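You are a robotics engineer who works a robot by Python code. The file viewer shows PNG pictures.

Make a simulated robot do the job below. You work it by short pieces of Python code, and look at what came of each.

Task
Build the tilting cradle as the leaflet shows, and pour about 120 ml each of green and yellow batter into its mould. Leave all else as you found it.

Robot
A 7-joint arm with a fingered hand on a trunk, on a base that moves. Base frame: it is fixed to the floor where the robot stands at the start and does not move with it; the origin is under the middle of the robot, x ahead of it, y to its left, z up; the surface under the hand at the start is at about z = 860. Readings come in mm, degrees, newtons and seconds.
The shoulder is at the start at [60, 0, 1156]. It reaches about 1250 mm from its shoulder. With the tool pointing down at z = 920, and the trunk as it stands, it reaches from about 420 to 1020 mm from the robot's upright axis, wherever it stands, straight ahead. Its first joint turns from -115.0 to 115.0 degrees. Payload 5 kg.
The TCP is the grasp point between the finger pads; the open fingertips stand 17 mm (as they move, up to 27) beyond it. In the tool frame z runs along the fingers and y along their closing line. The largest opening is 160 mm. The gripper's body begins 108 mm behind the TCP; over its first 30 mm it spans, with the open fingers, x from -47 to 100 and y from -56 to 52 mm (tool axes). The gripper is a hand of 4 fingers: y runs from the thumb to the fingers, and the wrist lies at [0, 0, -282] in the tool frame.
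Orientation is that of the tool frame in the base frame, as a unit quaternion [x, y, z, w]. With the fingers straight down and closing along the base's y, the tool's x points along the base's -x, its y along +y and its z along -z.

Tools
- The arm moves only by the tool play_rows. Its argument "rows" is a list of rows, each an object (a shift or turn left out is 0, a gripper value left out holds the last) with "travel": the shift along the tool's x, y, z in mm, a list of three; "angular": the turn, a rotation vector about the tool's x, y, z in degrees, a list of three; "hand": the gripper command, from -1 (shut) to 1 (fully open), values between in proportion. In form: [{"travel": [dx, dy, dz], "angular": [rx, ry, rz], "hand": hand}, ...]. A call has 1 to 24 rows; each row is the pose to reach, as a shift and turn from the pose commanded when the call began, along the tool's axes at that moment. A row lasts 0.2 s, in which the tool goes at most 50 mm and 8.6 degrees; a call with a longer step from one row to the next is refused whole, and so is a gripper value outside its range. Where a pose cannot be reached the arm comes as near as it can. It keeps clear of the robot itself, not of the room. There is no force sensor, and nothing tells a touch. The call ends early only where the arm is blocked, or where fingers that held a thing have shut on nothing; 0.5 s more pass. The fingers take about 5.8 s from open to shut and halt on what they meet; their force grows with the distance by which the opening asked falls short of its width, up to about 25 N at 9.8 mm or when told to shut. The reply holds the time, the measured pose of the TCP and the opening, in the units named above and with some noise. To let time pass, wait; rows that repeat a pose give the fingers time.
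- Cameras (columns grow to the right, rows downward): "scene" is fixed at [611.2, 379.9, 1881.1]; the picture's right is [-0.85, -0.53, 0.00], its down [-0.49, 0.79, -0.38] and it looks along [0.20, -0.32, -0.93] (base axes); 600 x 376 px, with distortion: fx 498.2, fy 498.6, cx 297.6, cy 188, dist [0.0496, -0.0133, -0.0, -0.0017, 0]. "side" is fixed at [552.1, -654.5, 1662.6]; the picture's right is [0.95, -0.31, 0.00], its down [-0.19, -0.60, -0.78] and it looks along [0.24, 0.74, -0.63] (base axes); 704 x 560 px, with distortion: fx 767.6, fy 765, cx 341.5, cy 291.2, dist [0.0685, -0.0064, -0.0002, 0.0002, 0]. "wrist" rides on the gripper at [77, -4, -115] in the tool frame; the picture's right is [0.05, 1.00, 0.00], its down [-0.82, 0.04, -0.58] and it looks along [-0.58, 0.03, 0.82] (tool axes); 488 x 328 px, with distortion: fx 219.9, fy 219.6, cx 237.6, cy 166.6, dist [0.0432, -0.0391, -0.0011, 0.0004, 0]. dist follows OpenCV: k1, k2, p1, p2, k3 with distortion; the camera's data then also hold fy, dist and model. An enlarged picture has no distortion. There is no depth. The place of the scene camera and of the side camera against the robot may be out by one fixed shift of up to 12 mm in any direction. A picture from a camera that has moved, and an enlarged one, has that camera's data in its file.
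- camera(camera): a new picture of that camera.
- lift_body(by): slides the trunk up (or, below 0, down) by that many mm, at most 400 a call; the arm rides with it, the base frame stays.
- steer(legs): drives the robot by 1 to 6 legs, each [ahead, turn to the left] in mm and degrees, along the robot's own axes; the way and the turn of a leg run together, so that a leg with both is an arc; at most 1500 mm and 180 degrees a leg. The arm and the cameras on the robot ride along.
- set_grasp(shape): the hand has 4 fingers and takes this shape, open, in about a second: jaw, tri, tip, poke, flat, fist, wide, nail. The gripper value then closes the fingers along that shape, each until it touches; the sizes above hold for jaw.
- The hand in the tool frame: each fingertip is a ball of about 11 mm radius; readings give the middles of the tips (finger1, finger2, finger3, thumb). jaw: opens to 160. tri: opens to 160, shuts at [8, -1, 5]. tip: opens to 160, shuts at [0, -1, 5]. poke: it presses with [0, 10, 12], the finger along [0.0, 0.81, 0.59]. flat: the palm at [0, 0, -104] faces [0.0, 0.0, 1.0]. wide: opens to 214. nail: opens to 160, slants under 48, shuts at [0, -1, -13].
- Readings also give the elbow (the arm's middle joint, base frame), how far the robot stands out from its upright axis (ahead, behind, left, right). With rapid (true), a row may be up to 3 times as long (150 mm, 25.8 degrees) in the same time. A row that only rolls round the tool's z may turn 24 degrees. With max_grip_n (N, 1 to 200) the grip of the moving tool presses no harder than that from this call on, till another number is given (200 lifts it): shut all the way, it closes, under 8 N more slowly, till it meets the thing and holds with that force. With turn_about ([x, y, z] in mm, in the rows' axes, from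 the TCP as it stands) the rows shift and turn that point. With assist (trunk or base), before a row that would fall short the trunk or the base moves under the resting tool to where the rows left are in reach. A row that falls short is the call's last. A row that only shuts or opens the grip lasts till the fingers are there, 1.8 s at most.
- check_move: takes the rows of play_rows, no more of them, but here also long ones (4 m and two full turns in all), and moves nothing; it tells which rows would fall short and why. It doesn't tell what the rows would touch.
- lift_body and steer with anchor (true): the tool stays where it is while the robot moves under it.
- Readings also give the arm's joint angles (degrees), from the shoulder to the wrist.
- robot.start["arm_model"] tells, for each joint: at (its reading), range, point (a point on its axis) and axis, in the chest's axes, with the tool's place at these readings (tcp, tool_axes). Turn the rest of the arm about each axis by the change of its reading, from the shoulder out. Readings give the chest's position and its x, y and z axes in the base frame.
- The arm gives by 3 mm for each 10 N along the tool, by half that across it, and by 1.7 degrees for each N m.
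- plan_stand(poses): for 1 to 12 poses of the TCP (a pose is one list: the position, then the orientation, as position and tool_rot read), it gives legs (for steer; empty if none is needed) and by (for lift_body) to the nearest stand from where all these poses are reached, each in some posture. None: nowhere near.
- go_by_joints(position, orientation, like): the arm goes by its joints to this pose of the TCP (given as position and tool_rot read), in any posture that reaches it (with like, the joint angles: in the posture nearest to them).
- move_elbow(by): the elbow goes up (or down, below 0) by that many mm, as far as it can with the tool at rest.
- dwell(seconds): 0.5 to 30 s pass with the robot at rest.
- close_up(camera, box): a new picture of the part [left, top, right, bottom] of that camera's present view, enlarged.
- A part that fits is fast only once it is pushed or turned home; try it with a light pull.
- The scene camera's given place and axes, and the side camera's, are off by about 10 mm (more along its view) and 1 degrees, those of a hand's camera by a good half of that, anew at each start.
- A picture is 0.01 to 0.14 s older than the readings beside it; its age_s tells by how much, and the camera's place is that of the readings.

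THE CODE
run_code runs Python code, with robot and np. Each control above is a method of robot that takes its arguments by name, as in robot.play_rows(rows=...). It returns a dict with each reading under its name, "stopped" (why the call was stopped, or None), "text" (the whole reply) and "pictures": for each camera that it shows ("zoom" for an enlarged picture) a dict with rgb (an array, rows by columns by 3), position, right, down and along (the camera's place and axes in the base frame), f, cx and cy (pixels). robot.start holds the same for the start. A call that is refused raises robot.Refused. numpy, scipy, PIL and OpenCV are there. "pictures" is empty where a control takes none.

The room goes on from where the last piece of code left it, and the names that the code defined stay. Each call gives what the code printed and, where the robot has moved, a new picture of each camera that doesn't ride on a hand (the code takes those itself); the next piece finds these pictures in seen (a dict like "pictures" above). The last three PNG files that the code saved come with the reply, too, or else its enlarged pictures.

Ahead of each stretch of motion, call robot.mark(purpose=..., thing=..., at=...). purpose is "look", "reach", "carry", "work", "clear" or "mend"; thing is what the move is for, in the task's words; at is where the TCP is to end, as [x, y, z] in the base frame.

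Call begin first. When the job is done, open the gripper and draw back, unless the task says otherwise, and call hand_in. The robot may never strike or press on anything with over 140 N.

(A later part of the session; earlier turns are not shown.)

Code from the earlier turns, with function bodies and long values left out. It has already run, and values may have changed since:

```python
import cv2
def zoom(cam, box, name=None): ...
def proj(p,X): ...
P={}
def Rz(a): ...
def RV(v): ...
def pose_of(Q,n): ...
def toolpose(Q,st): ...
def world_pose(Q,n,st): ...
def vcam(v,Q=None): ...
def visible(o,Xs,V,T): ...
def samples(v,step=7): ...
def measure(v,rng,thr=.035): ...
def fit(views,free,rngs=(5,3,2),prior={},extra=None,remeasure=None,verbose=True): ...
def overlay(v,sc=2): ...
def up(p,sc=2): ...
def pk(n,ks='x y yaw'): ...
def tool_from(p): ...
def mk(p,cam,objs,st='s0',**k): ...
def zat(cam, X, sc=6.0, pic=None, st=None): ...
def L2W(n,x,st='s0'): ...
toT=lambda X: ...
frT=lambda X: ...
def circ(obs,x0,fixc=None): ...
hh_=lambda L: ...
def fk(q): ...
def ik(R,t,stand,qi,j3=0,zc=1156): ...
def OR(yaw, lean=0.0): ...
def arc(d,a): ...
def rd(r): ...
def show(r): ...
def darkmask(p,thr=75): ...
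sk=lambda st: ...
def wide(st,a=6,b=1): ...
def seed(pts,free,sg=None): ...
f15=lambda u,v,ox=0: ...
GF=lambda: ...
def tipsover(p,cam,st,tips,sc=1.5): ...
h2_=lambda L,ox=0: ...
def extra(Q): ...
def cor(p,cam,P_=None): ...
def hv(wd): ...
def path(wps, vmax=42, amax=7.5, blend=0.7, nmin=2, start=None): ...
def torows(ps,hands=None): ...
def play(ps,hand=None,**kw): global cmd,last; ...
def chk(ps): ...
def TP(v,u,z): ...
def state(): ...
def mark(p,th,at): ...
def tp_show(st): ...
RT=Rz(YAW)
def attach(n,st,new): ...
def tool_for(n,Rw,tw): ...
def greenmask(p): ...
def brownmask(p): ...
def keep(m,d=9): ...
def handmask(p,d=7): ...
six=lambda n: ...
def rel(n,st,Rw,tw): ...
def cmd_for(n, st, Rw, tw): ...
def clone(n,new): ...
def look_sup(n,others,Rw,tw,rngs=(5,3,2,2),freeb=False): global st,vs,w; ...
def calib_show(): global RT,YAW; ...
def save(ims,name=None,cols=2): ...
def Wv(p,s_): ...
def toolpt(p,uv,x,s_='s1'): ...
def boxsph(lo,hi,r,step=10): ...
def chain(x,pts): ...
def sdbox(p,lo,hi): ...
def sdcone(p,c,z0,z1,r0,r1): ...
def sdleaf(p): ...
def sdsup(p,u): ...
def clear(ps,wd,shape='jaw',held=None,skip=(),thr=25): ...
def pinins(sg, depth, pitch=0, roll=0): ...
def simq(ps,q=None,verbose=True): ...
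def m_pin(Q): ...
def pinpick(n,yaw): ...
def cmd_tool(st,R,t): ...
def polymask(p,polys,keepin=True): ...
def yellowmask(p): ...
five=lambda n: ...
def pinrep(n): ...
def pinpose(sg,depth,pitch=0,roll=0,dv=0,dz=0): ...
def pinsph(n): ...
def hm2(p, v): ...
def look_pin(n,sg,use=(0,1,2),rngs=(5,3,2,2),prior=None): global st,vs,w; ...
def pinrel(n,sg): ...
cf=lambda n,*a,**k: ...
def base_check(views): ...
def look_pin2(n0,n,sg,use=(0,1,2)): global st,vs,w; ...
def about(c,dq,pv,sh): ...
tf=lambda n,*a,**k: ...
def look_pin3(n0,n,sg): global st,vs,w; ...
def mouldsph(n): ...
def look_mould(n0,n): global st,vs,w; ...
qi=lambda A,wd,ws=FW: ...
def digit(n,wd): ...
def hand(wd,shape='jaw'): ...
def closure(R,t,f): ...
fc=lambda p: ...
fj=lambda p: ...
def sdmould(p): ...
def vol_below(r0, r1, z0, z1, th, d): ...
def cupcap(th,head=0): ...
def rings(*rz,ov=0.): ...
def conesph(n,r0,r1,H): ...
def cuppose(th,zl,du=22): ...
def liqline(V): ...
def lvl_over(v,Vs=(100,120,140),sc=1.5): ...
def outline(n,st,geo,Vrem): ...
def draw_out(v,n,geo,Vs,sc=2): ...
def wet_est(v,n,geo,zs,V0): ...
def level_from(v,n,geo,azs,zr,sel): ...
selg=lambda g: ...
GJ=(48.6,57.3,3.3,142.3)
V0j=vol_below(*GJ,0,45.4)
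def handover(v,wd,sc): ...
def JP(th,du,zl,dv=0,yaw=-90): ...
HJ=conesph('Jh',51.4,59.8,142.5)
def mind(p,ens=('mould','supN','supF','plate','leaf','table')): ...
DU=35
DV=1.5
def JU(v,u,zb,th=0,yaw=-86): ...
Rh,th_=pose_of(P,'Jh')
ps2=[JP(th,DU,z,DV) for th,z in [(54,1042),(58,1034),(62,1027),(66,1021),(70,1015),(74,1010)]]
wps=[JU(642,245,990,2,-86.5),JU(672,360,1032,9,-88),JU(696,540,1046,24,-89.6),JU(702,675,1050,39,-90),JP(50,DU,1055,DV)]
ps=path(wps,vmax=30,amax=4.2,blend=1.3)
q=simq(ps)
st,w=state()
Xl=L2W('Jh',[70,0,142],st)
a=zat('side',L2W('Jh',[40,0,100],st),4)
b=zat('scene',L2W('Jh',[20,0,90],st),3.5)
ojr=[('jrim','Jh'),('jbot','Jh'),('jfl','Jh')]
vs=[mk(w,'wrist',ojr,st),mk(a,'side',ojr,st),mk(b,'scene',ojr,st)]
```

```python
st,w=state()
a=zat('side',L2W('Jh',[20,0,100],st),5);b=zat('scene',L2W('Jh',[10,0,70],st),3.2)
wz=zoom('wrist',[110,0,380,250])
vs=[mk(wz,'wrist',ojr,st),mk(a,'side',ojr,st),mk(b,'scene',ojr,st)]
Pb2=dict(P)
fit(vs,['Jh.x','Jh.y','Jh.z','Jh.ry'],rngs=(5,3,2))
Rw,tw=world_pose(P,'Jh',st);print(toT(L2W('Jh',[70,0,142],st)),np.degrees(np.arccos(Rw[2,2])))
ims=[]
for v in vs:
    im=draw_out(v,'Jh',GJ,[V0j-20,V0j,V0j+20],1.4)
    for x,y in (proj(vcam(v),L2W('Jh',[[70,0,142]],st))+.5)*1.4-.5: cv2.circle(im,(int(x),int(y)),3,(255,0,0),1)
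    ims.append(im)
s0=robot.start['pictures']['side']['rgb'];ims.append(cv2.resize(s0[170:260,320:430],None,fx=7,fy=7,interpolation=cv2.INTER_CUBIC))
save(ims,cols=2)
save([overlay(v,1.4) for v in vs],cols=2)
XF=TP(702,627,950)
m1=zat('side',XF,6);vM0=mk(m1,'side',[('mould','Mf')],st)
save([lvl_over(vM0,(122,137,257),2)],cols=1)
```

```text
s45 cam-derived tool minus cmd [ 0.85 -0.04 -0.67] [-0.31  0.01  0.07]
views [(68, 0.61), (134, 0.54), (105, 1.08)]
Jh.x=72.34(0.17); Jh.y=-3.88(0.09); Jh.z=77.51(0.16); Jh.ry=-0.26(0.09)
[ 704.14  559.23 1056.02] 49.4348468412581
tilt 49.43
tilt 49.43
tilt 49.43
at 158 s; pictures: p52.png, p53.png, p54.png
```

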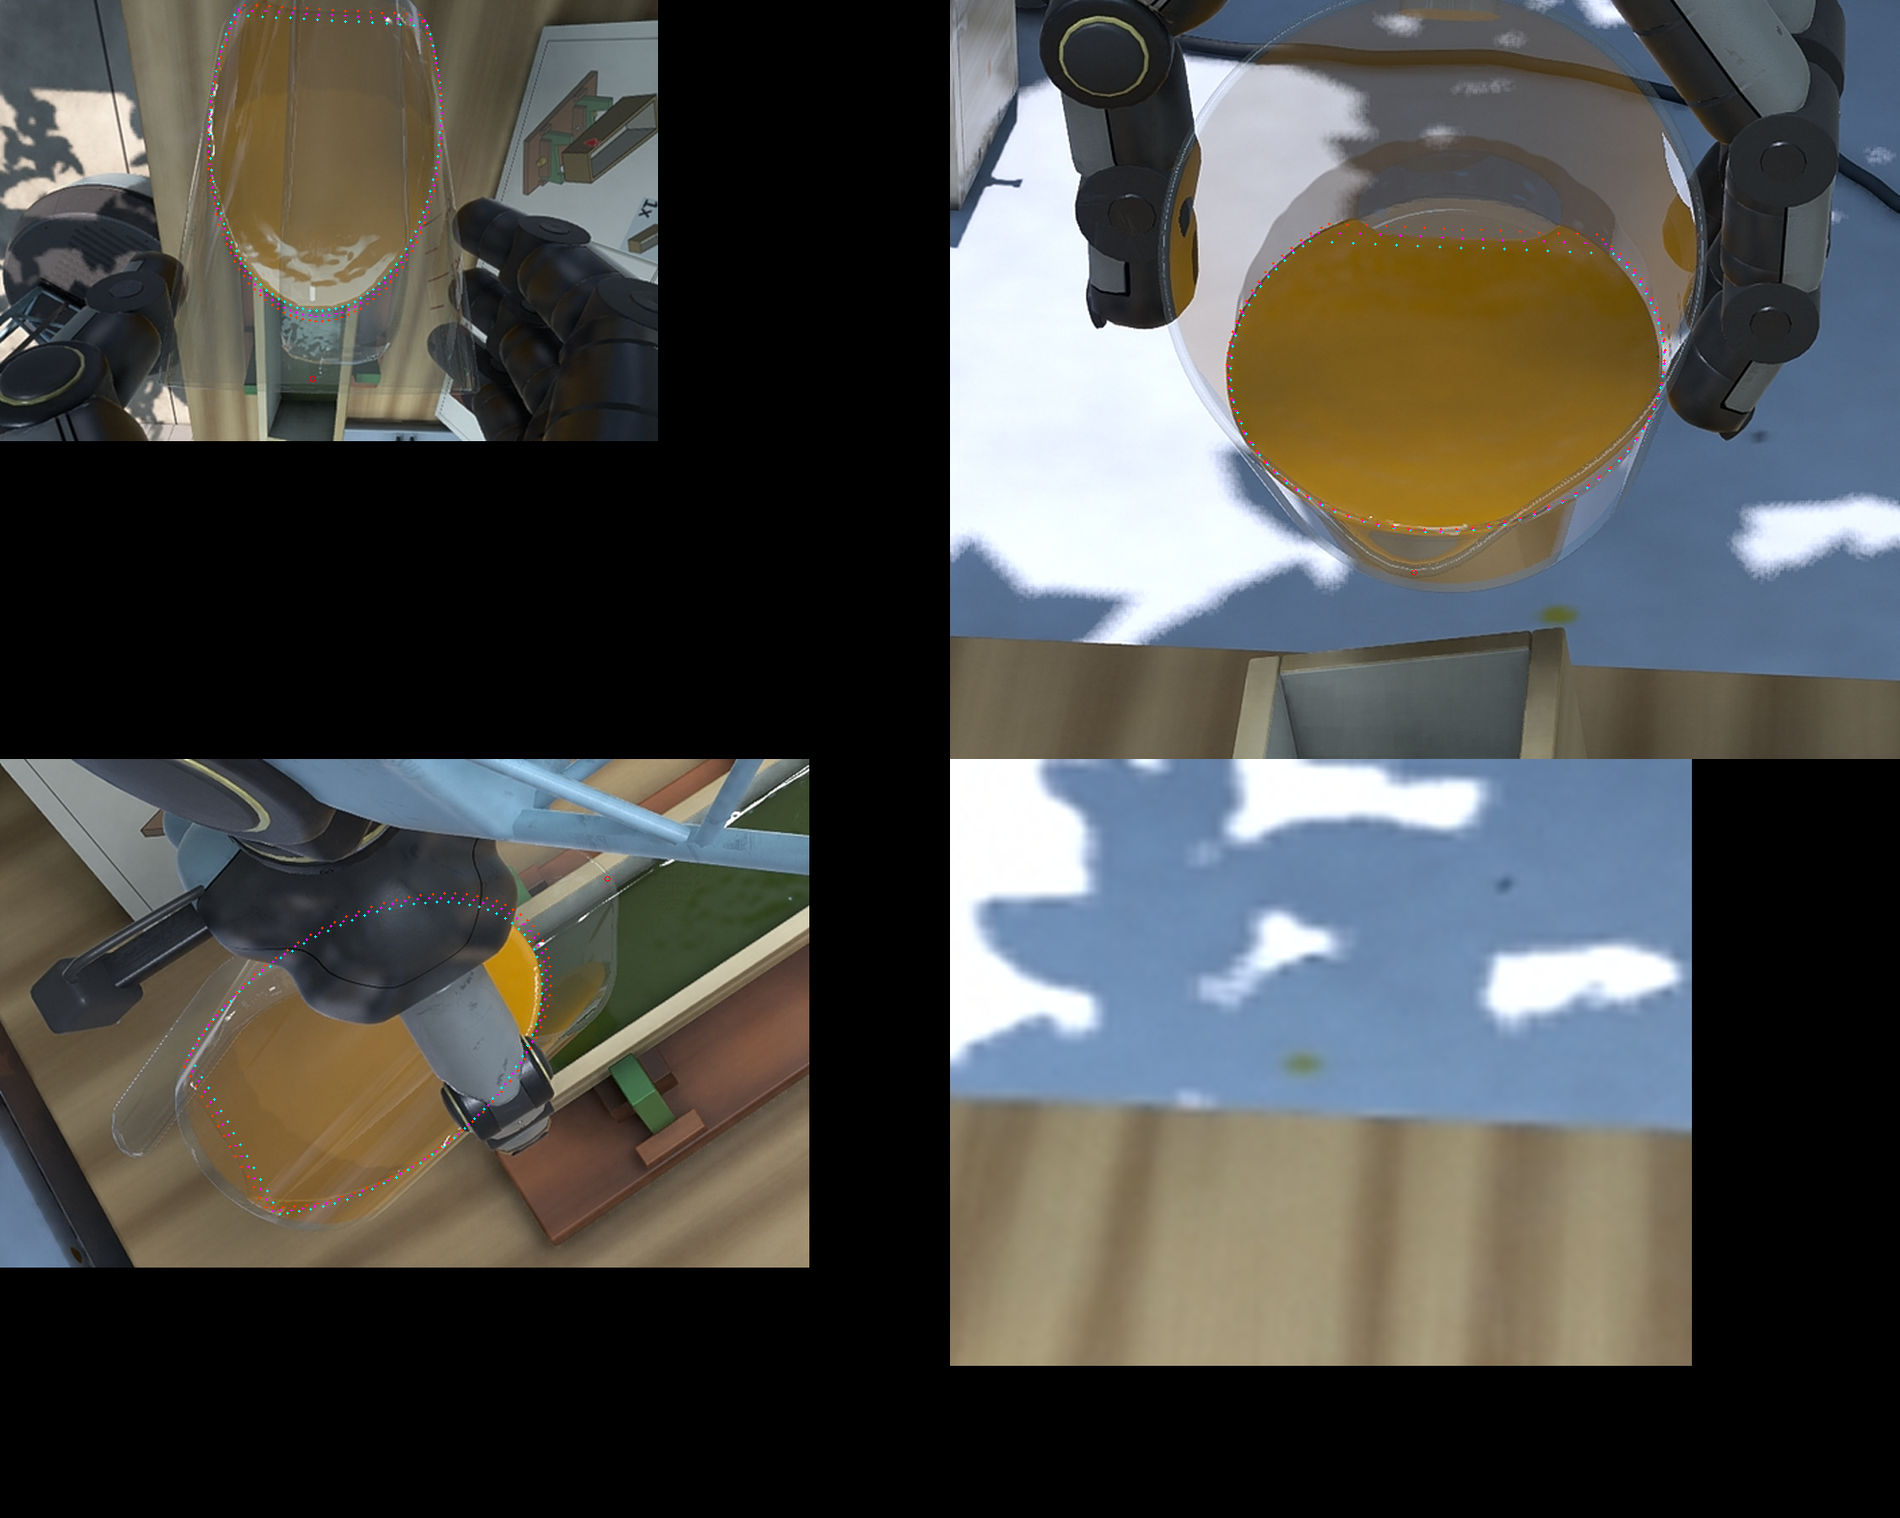

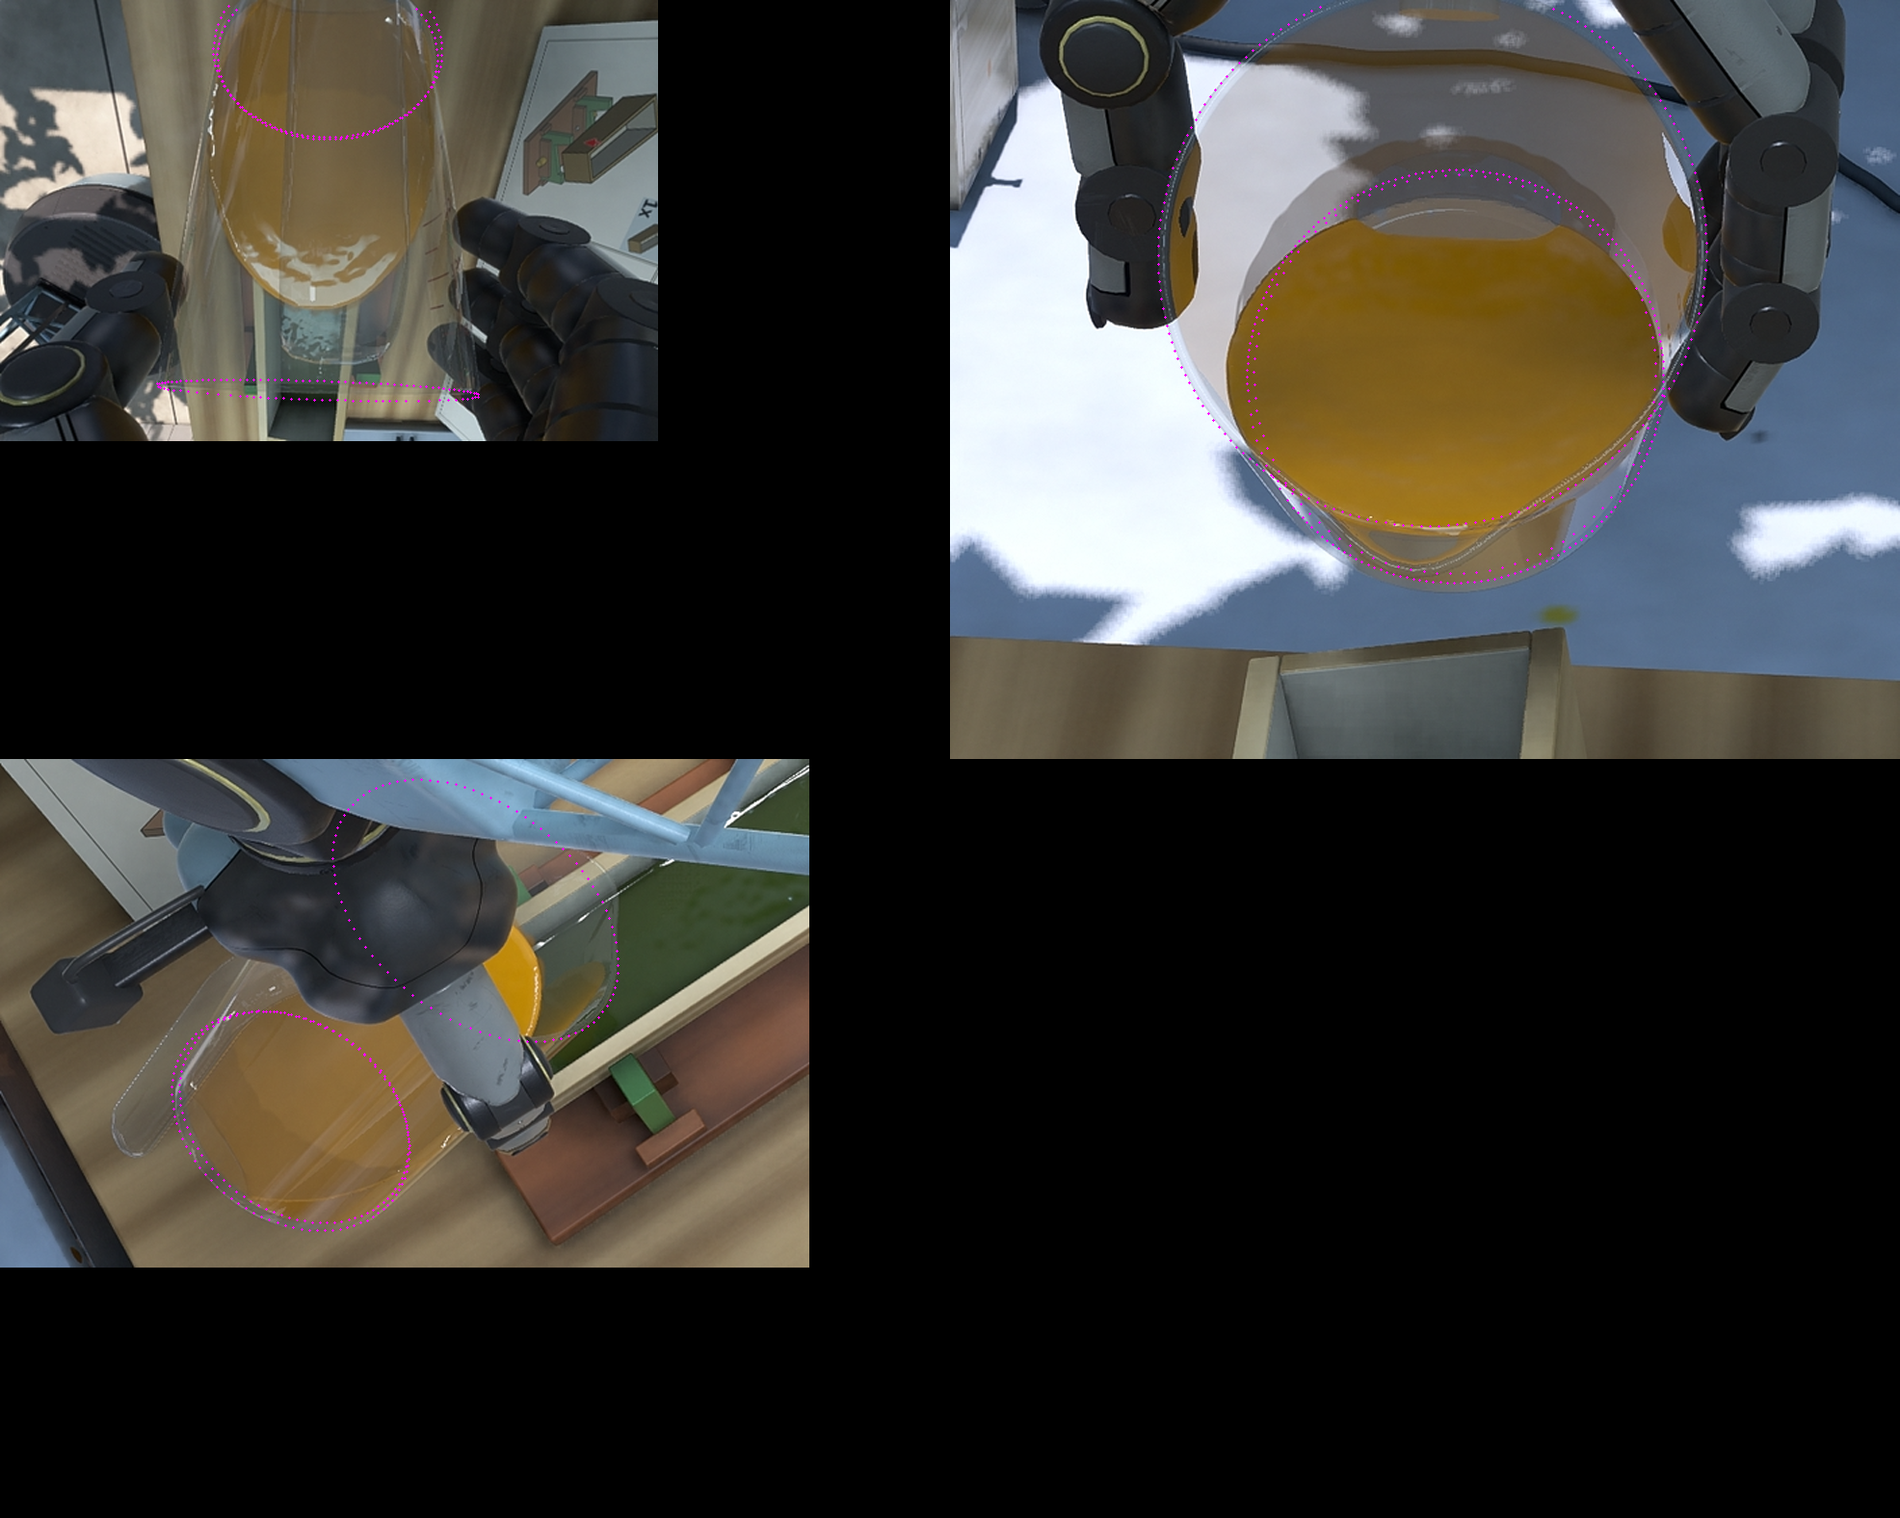

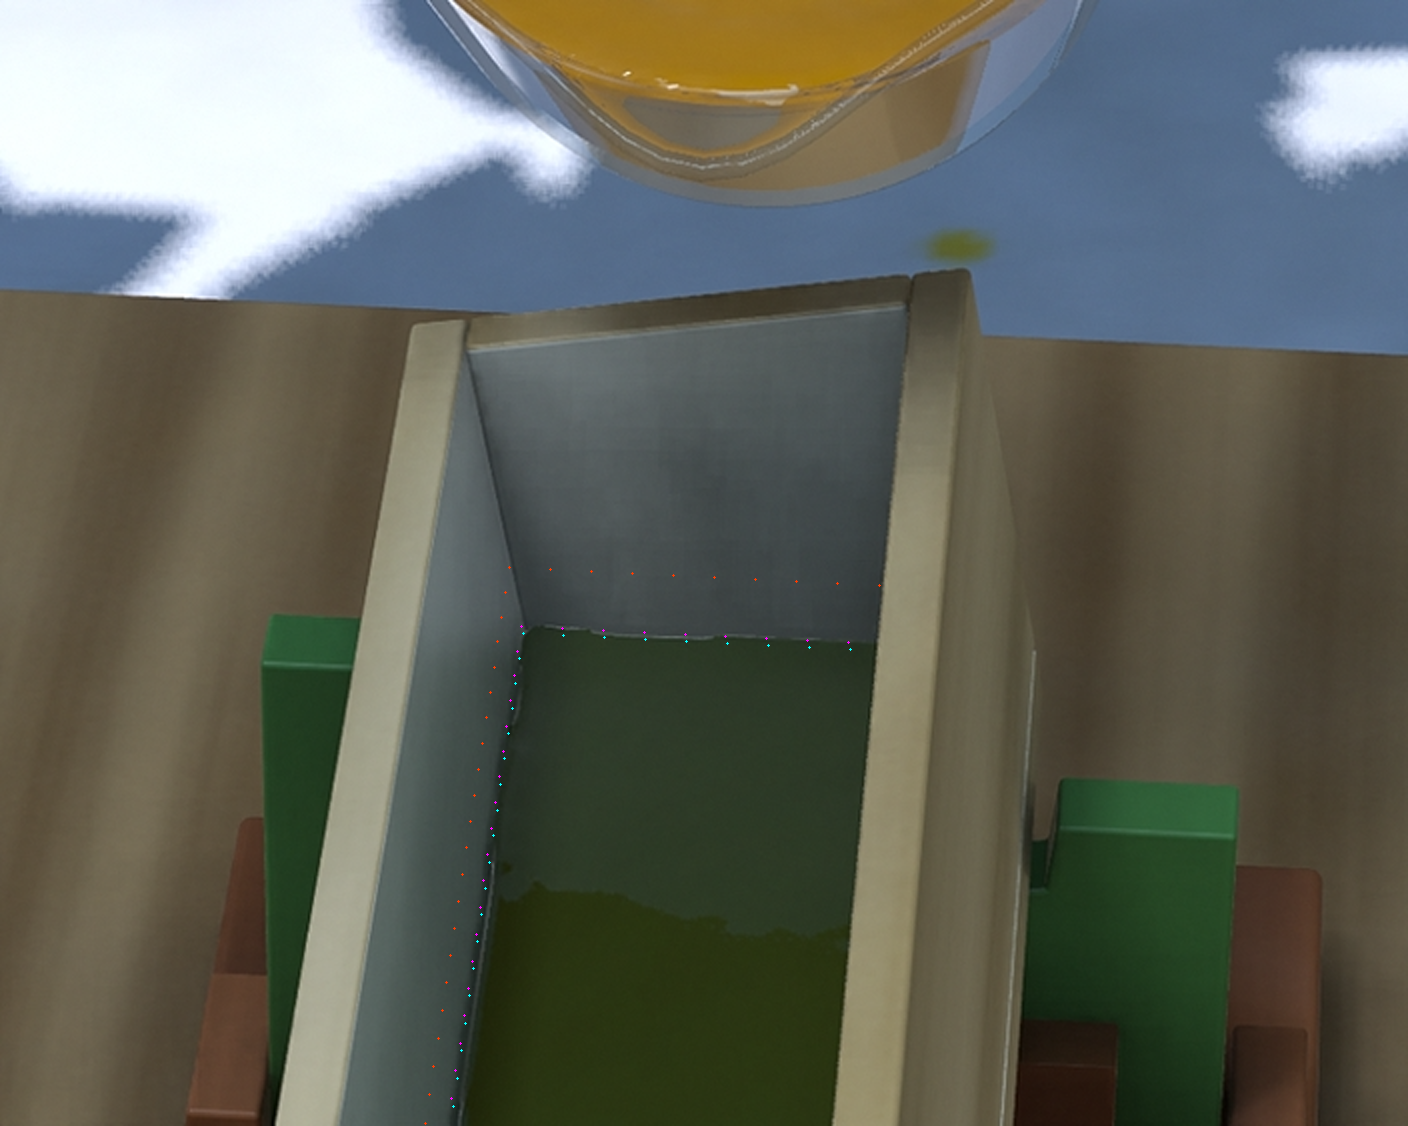

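```python
DV=0.3
HJ=conesph('Jh',51.4,59.8,142.5)
zl=lambda th: float(np.interp(th,[40,45,50,54,58,62,66,70,74],[1088,1070,1055,1043,1034,1027,1021,1015,1010]))
ths=[51,53,55,56.6,57.8,58.7,59.4,60,60.5,61,61.4,61.7,61.9,62,62,62]
ps=[JP(t_,DU,zl(t_),DV) for t_ in ths]
print([mind(p)[1] for p in ps])
mark('work','pour yellow batter into the mould',ps[-1][1])
play(ps)
def look(Vj,Vm):
    global st,w,vs,vM
    m=zat('side',XF,6);st,w=state();a=zat('side',L2W('Jh',[25,0,100],st),5);b=zat('scene',L2W('Jh',[20,0,90],st),3.2)
    vs=[mk(w,'wrist',ojr,st),mk(a,'side',ojr,st),mk(b,'scene',ojr,st)];vM=mk(m,'side',[('mould','Mf')],st)
    t_=robot.camera(camera='wrist');print('t',t_.get('time'),t_['text'][:60])
    save([draw_out(v,'Jh',GJ,[V0j-x for x in Vj],2 if v['cam']=='wrist' else 1.4) for v in vs],cols=2)
    save([lvl_over(vM,[137+x for x in Vm],2)],cols=1)
look((40,80,120),(40,80,120))
```

```text
[16.0, 14.5, 13.1, 12.7, 12.4, 12.1, 11.9, 11.8, 11.7, 11.6, 11.6, 11.5, 11.5, 11.5, 11.5, 11.5]
t 161.4 stopped None T [ 704.43  626.54 1073.8 ] err [-0.39  0.93 -0.9 ] [-0.27, 0.2, -0.09] w 100.3 q [18.3, 25.5, 1.0, 101.7, 19.2, 44.1, 23.5] tips [[29.7, 55.7, 5.7], [0.6, 62.5, 6.6], [-29.4, 59.6, 6.4], [0.5, -71.6, 4.1]]
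s46 cam-derived tool minus cmd [ 0.05  0.71 -0.96] [-0.16  0.2  -0.03]
t None taken
tilt 61.84
tilt 61.84
tilt 61.84
at 164 s; pictures: scene, side, p55.png, p56.png
```

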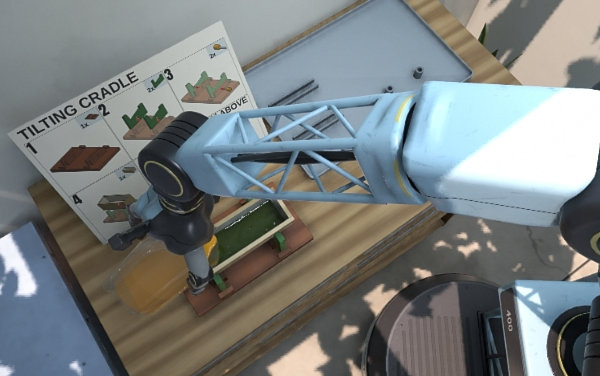

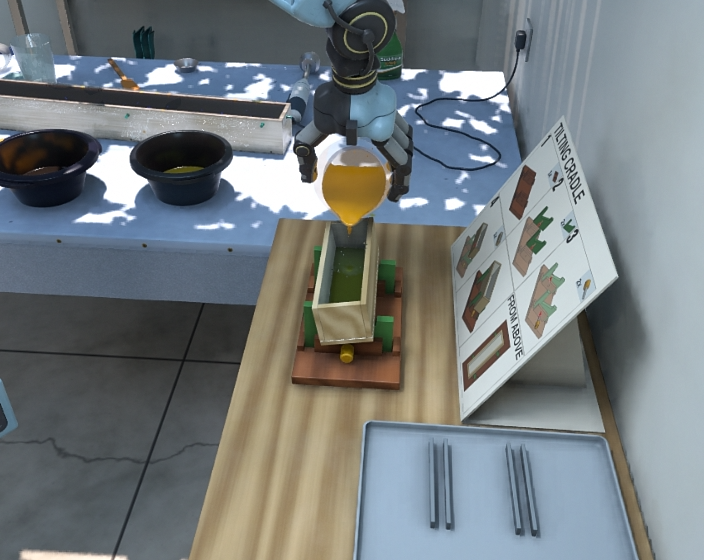

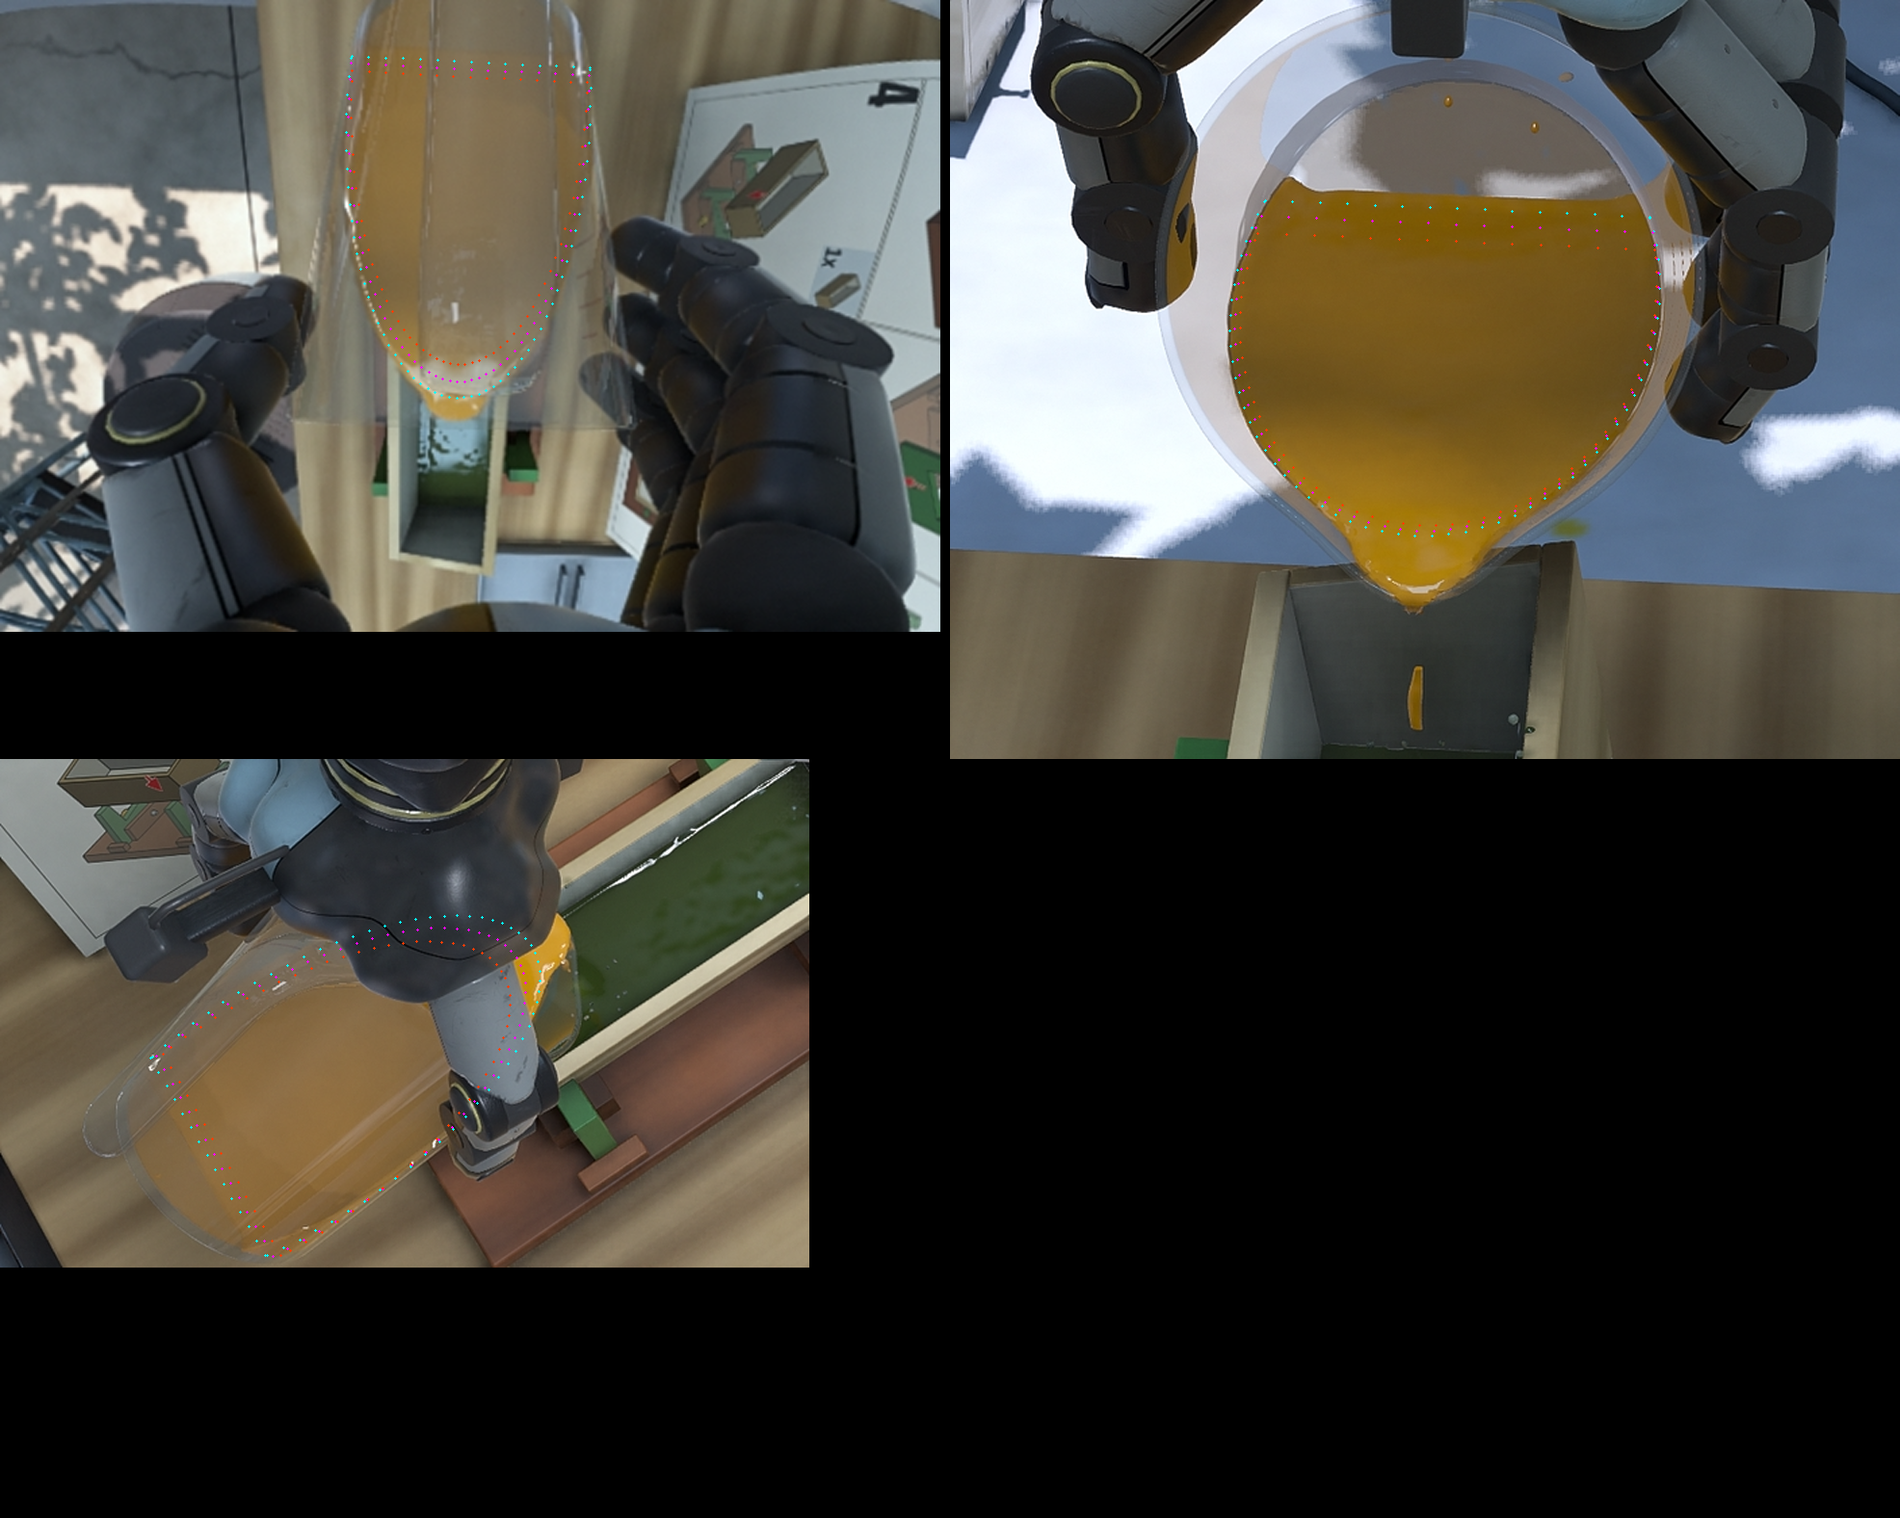

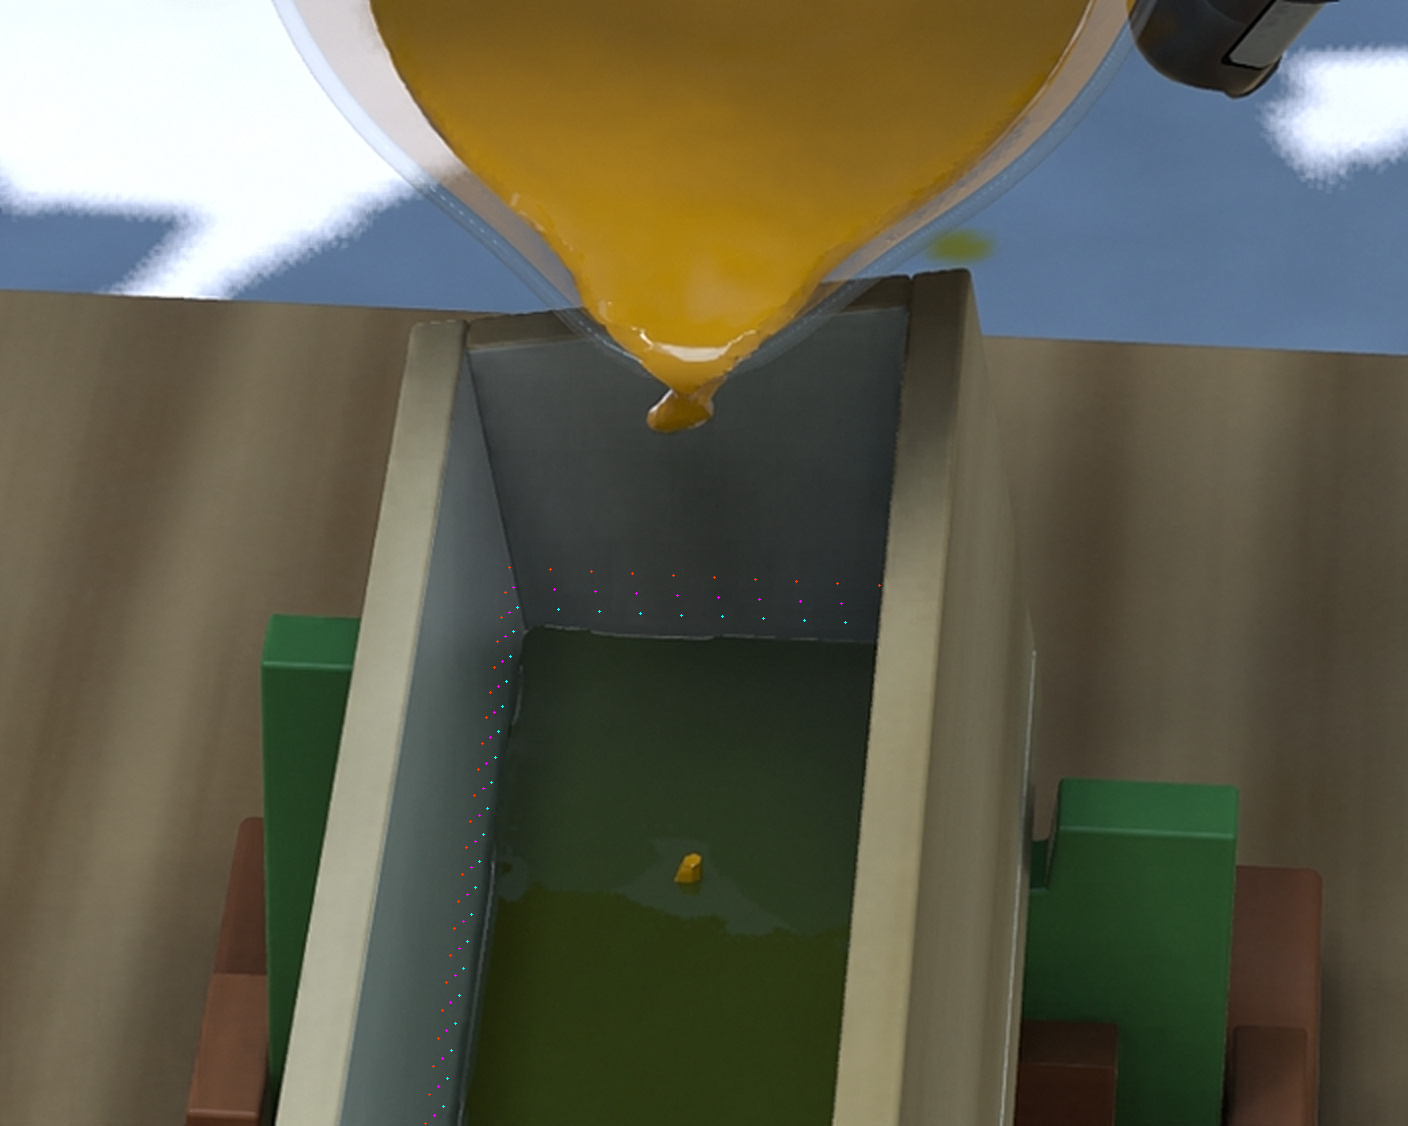

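```python
ths=[62.6,63.5,64.3,65,65.5,66,66.3,66.6,66.8,67,67,67]
ps=[JP(t_,DU,zl(t_)-3*min(1,(t_-62)/3),DV) for t_ in ths]
print([mind(p)[1] for p in ps])
play(ps)
look((40,80,120),(40,80,120))
```

```text
[11.0, 10.3, 9.7, 9.2, 9.3, 9.4, 9.4, 9.5, 9.5, 9.4, 9.4, 9.4]
t 170.4 stopped None T [ 704.68  622.31 1069.6 ] err [-0.14  1.11 -0.18] [-0.24, 0.21, -0.07] w 100.3 q [22.9, 24.8, 4.3, 104.8, 25.5, 40.4, 16.4] tips [[29.7, 55.7, 5.7], [0.6, 62.5, 6.6], [-29.4, 59.6, 6.4], [0.5, -71.6, 4.1]]
s47 cam-derived tool minus cmd [ 0.12 -0.56  0.24] [-0.26  0.16  0.1 ]
t None taken
tilt 66.74
tilt 66.74
tilt 66.74
at 173 s; pictures: scene, side, p57.png, p58.png
```

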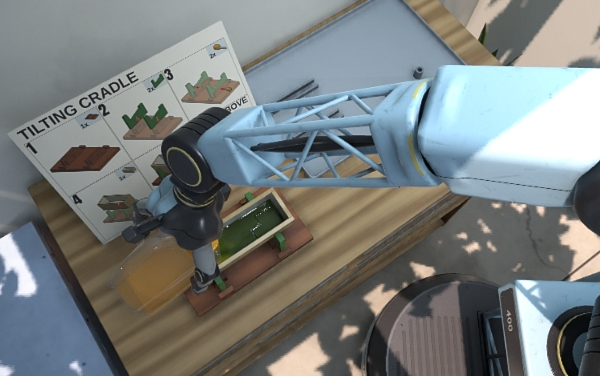

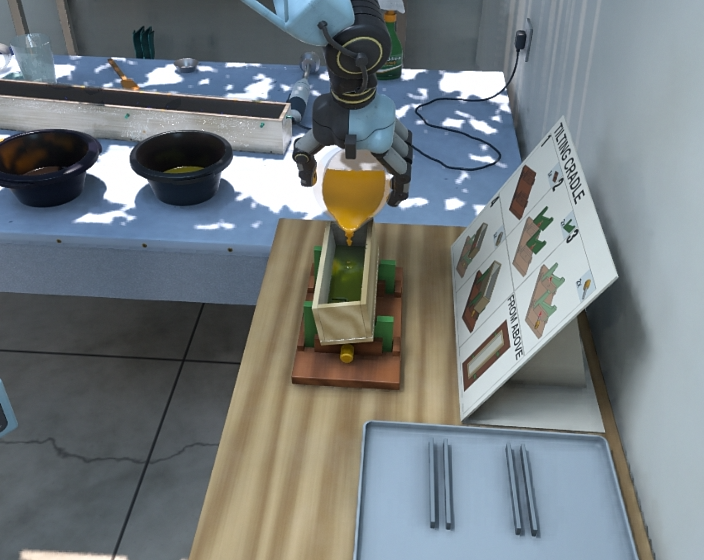

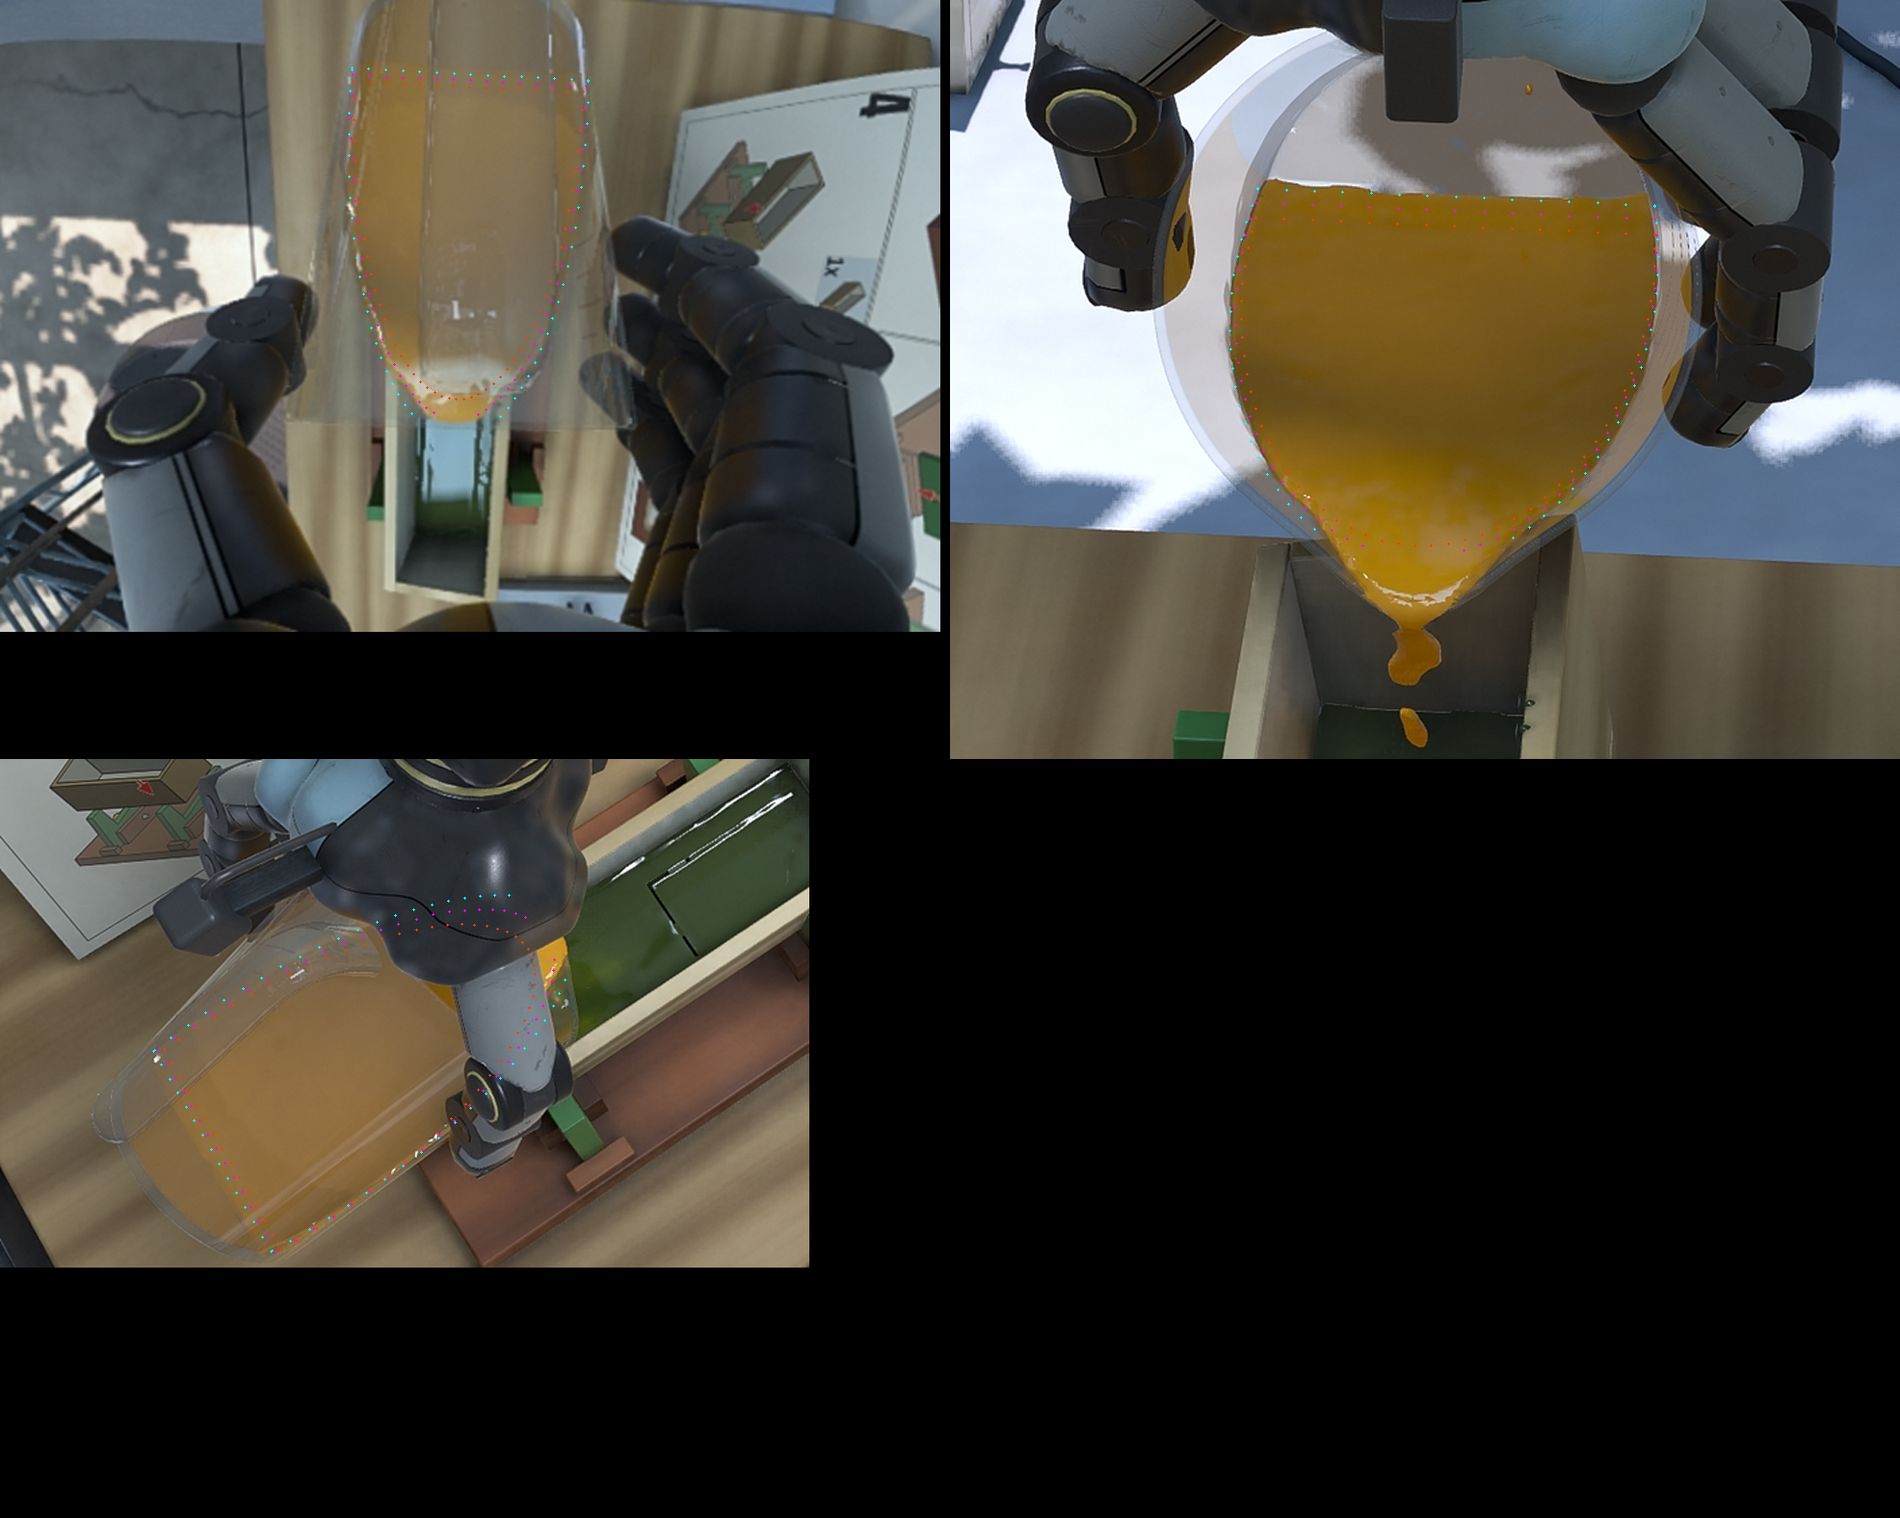

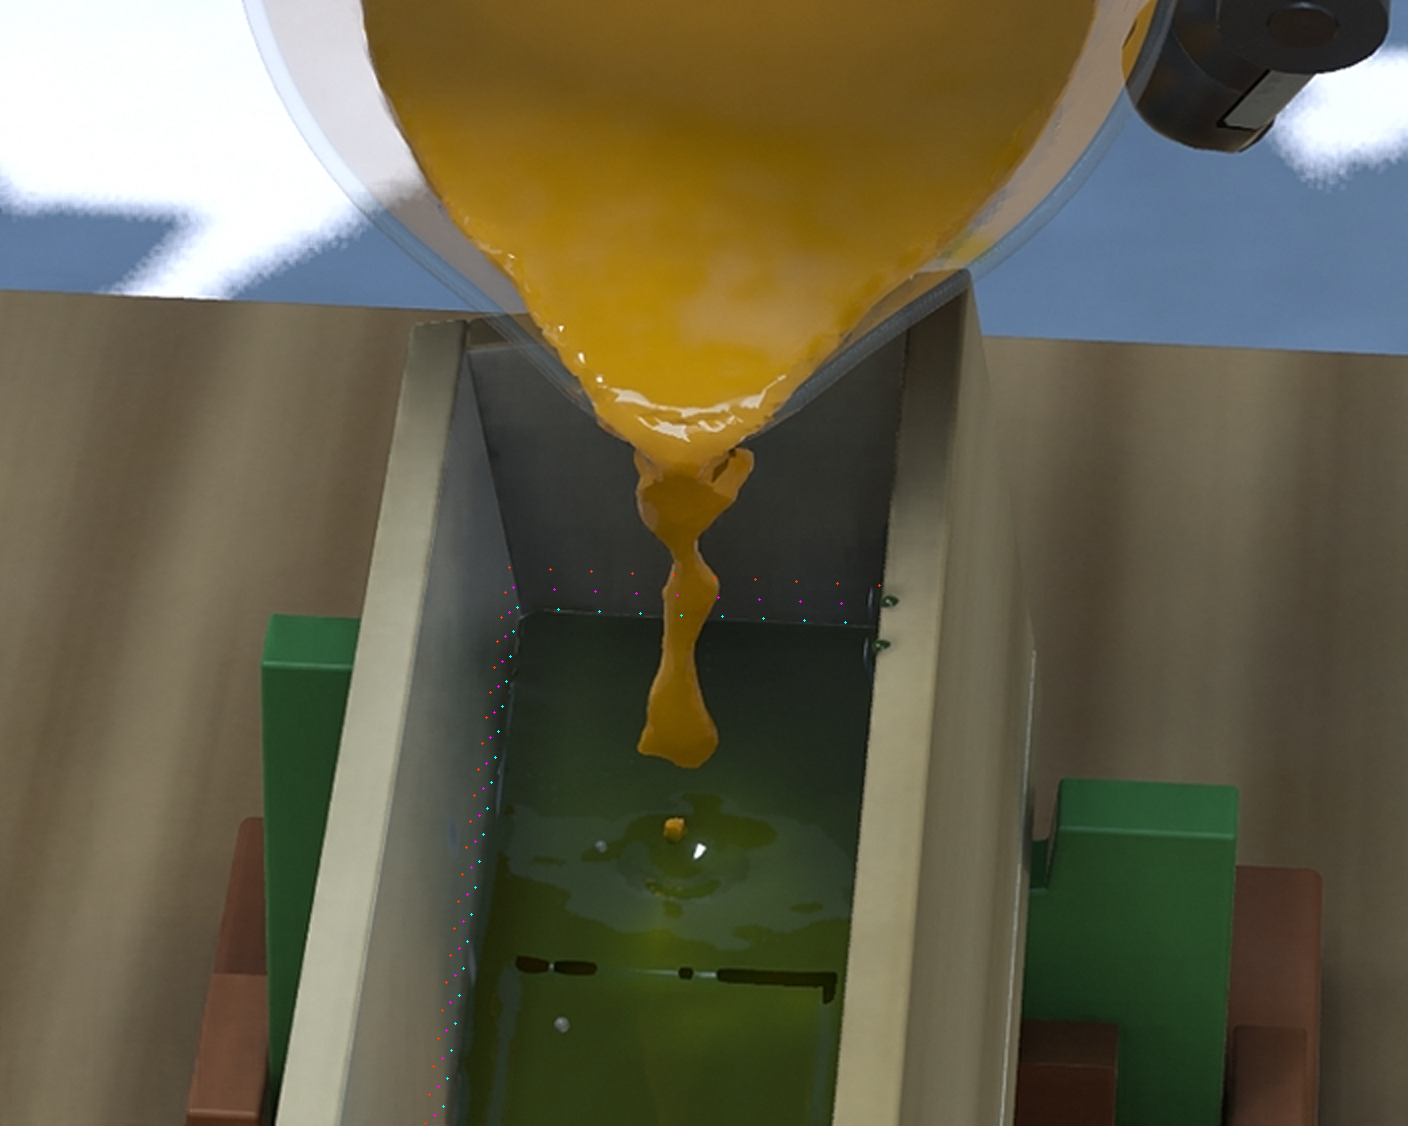

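```python
look((40,80,120),(40,80,120))
```

```text
s48 cam-derived tool minus cmd [ 0.02 -0.55  0.43] [-0.23  0.16  0.09]
t None taken
tilt 66.77
tilt 66.77
tilt 66.77
at 179 s; pictures: p59.png, p60.png
```

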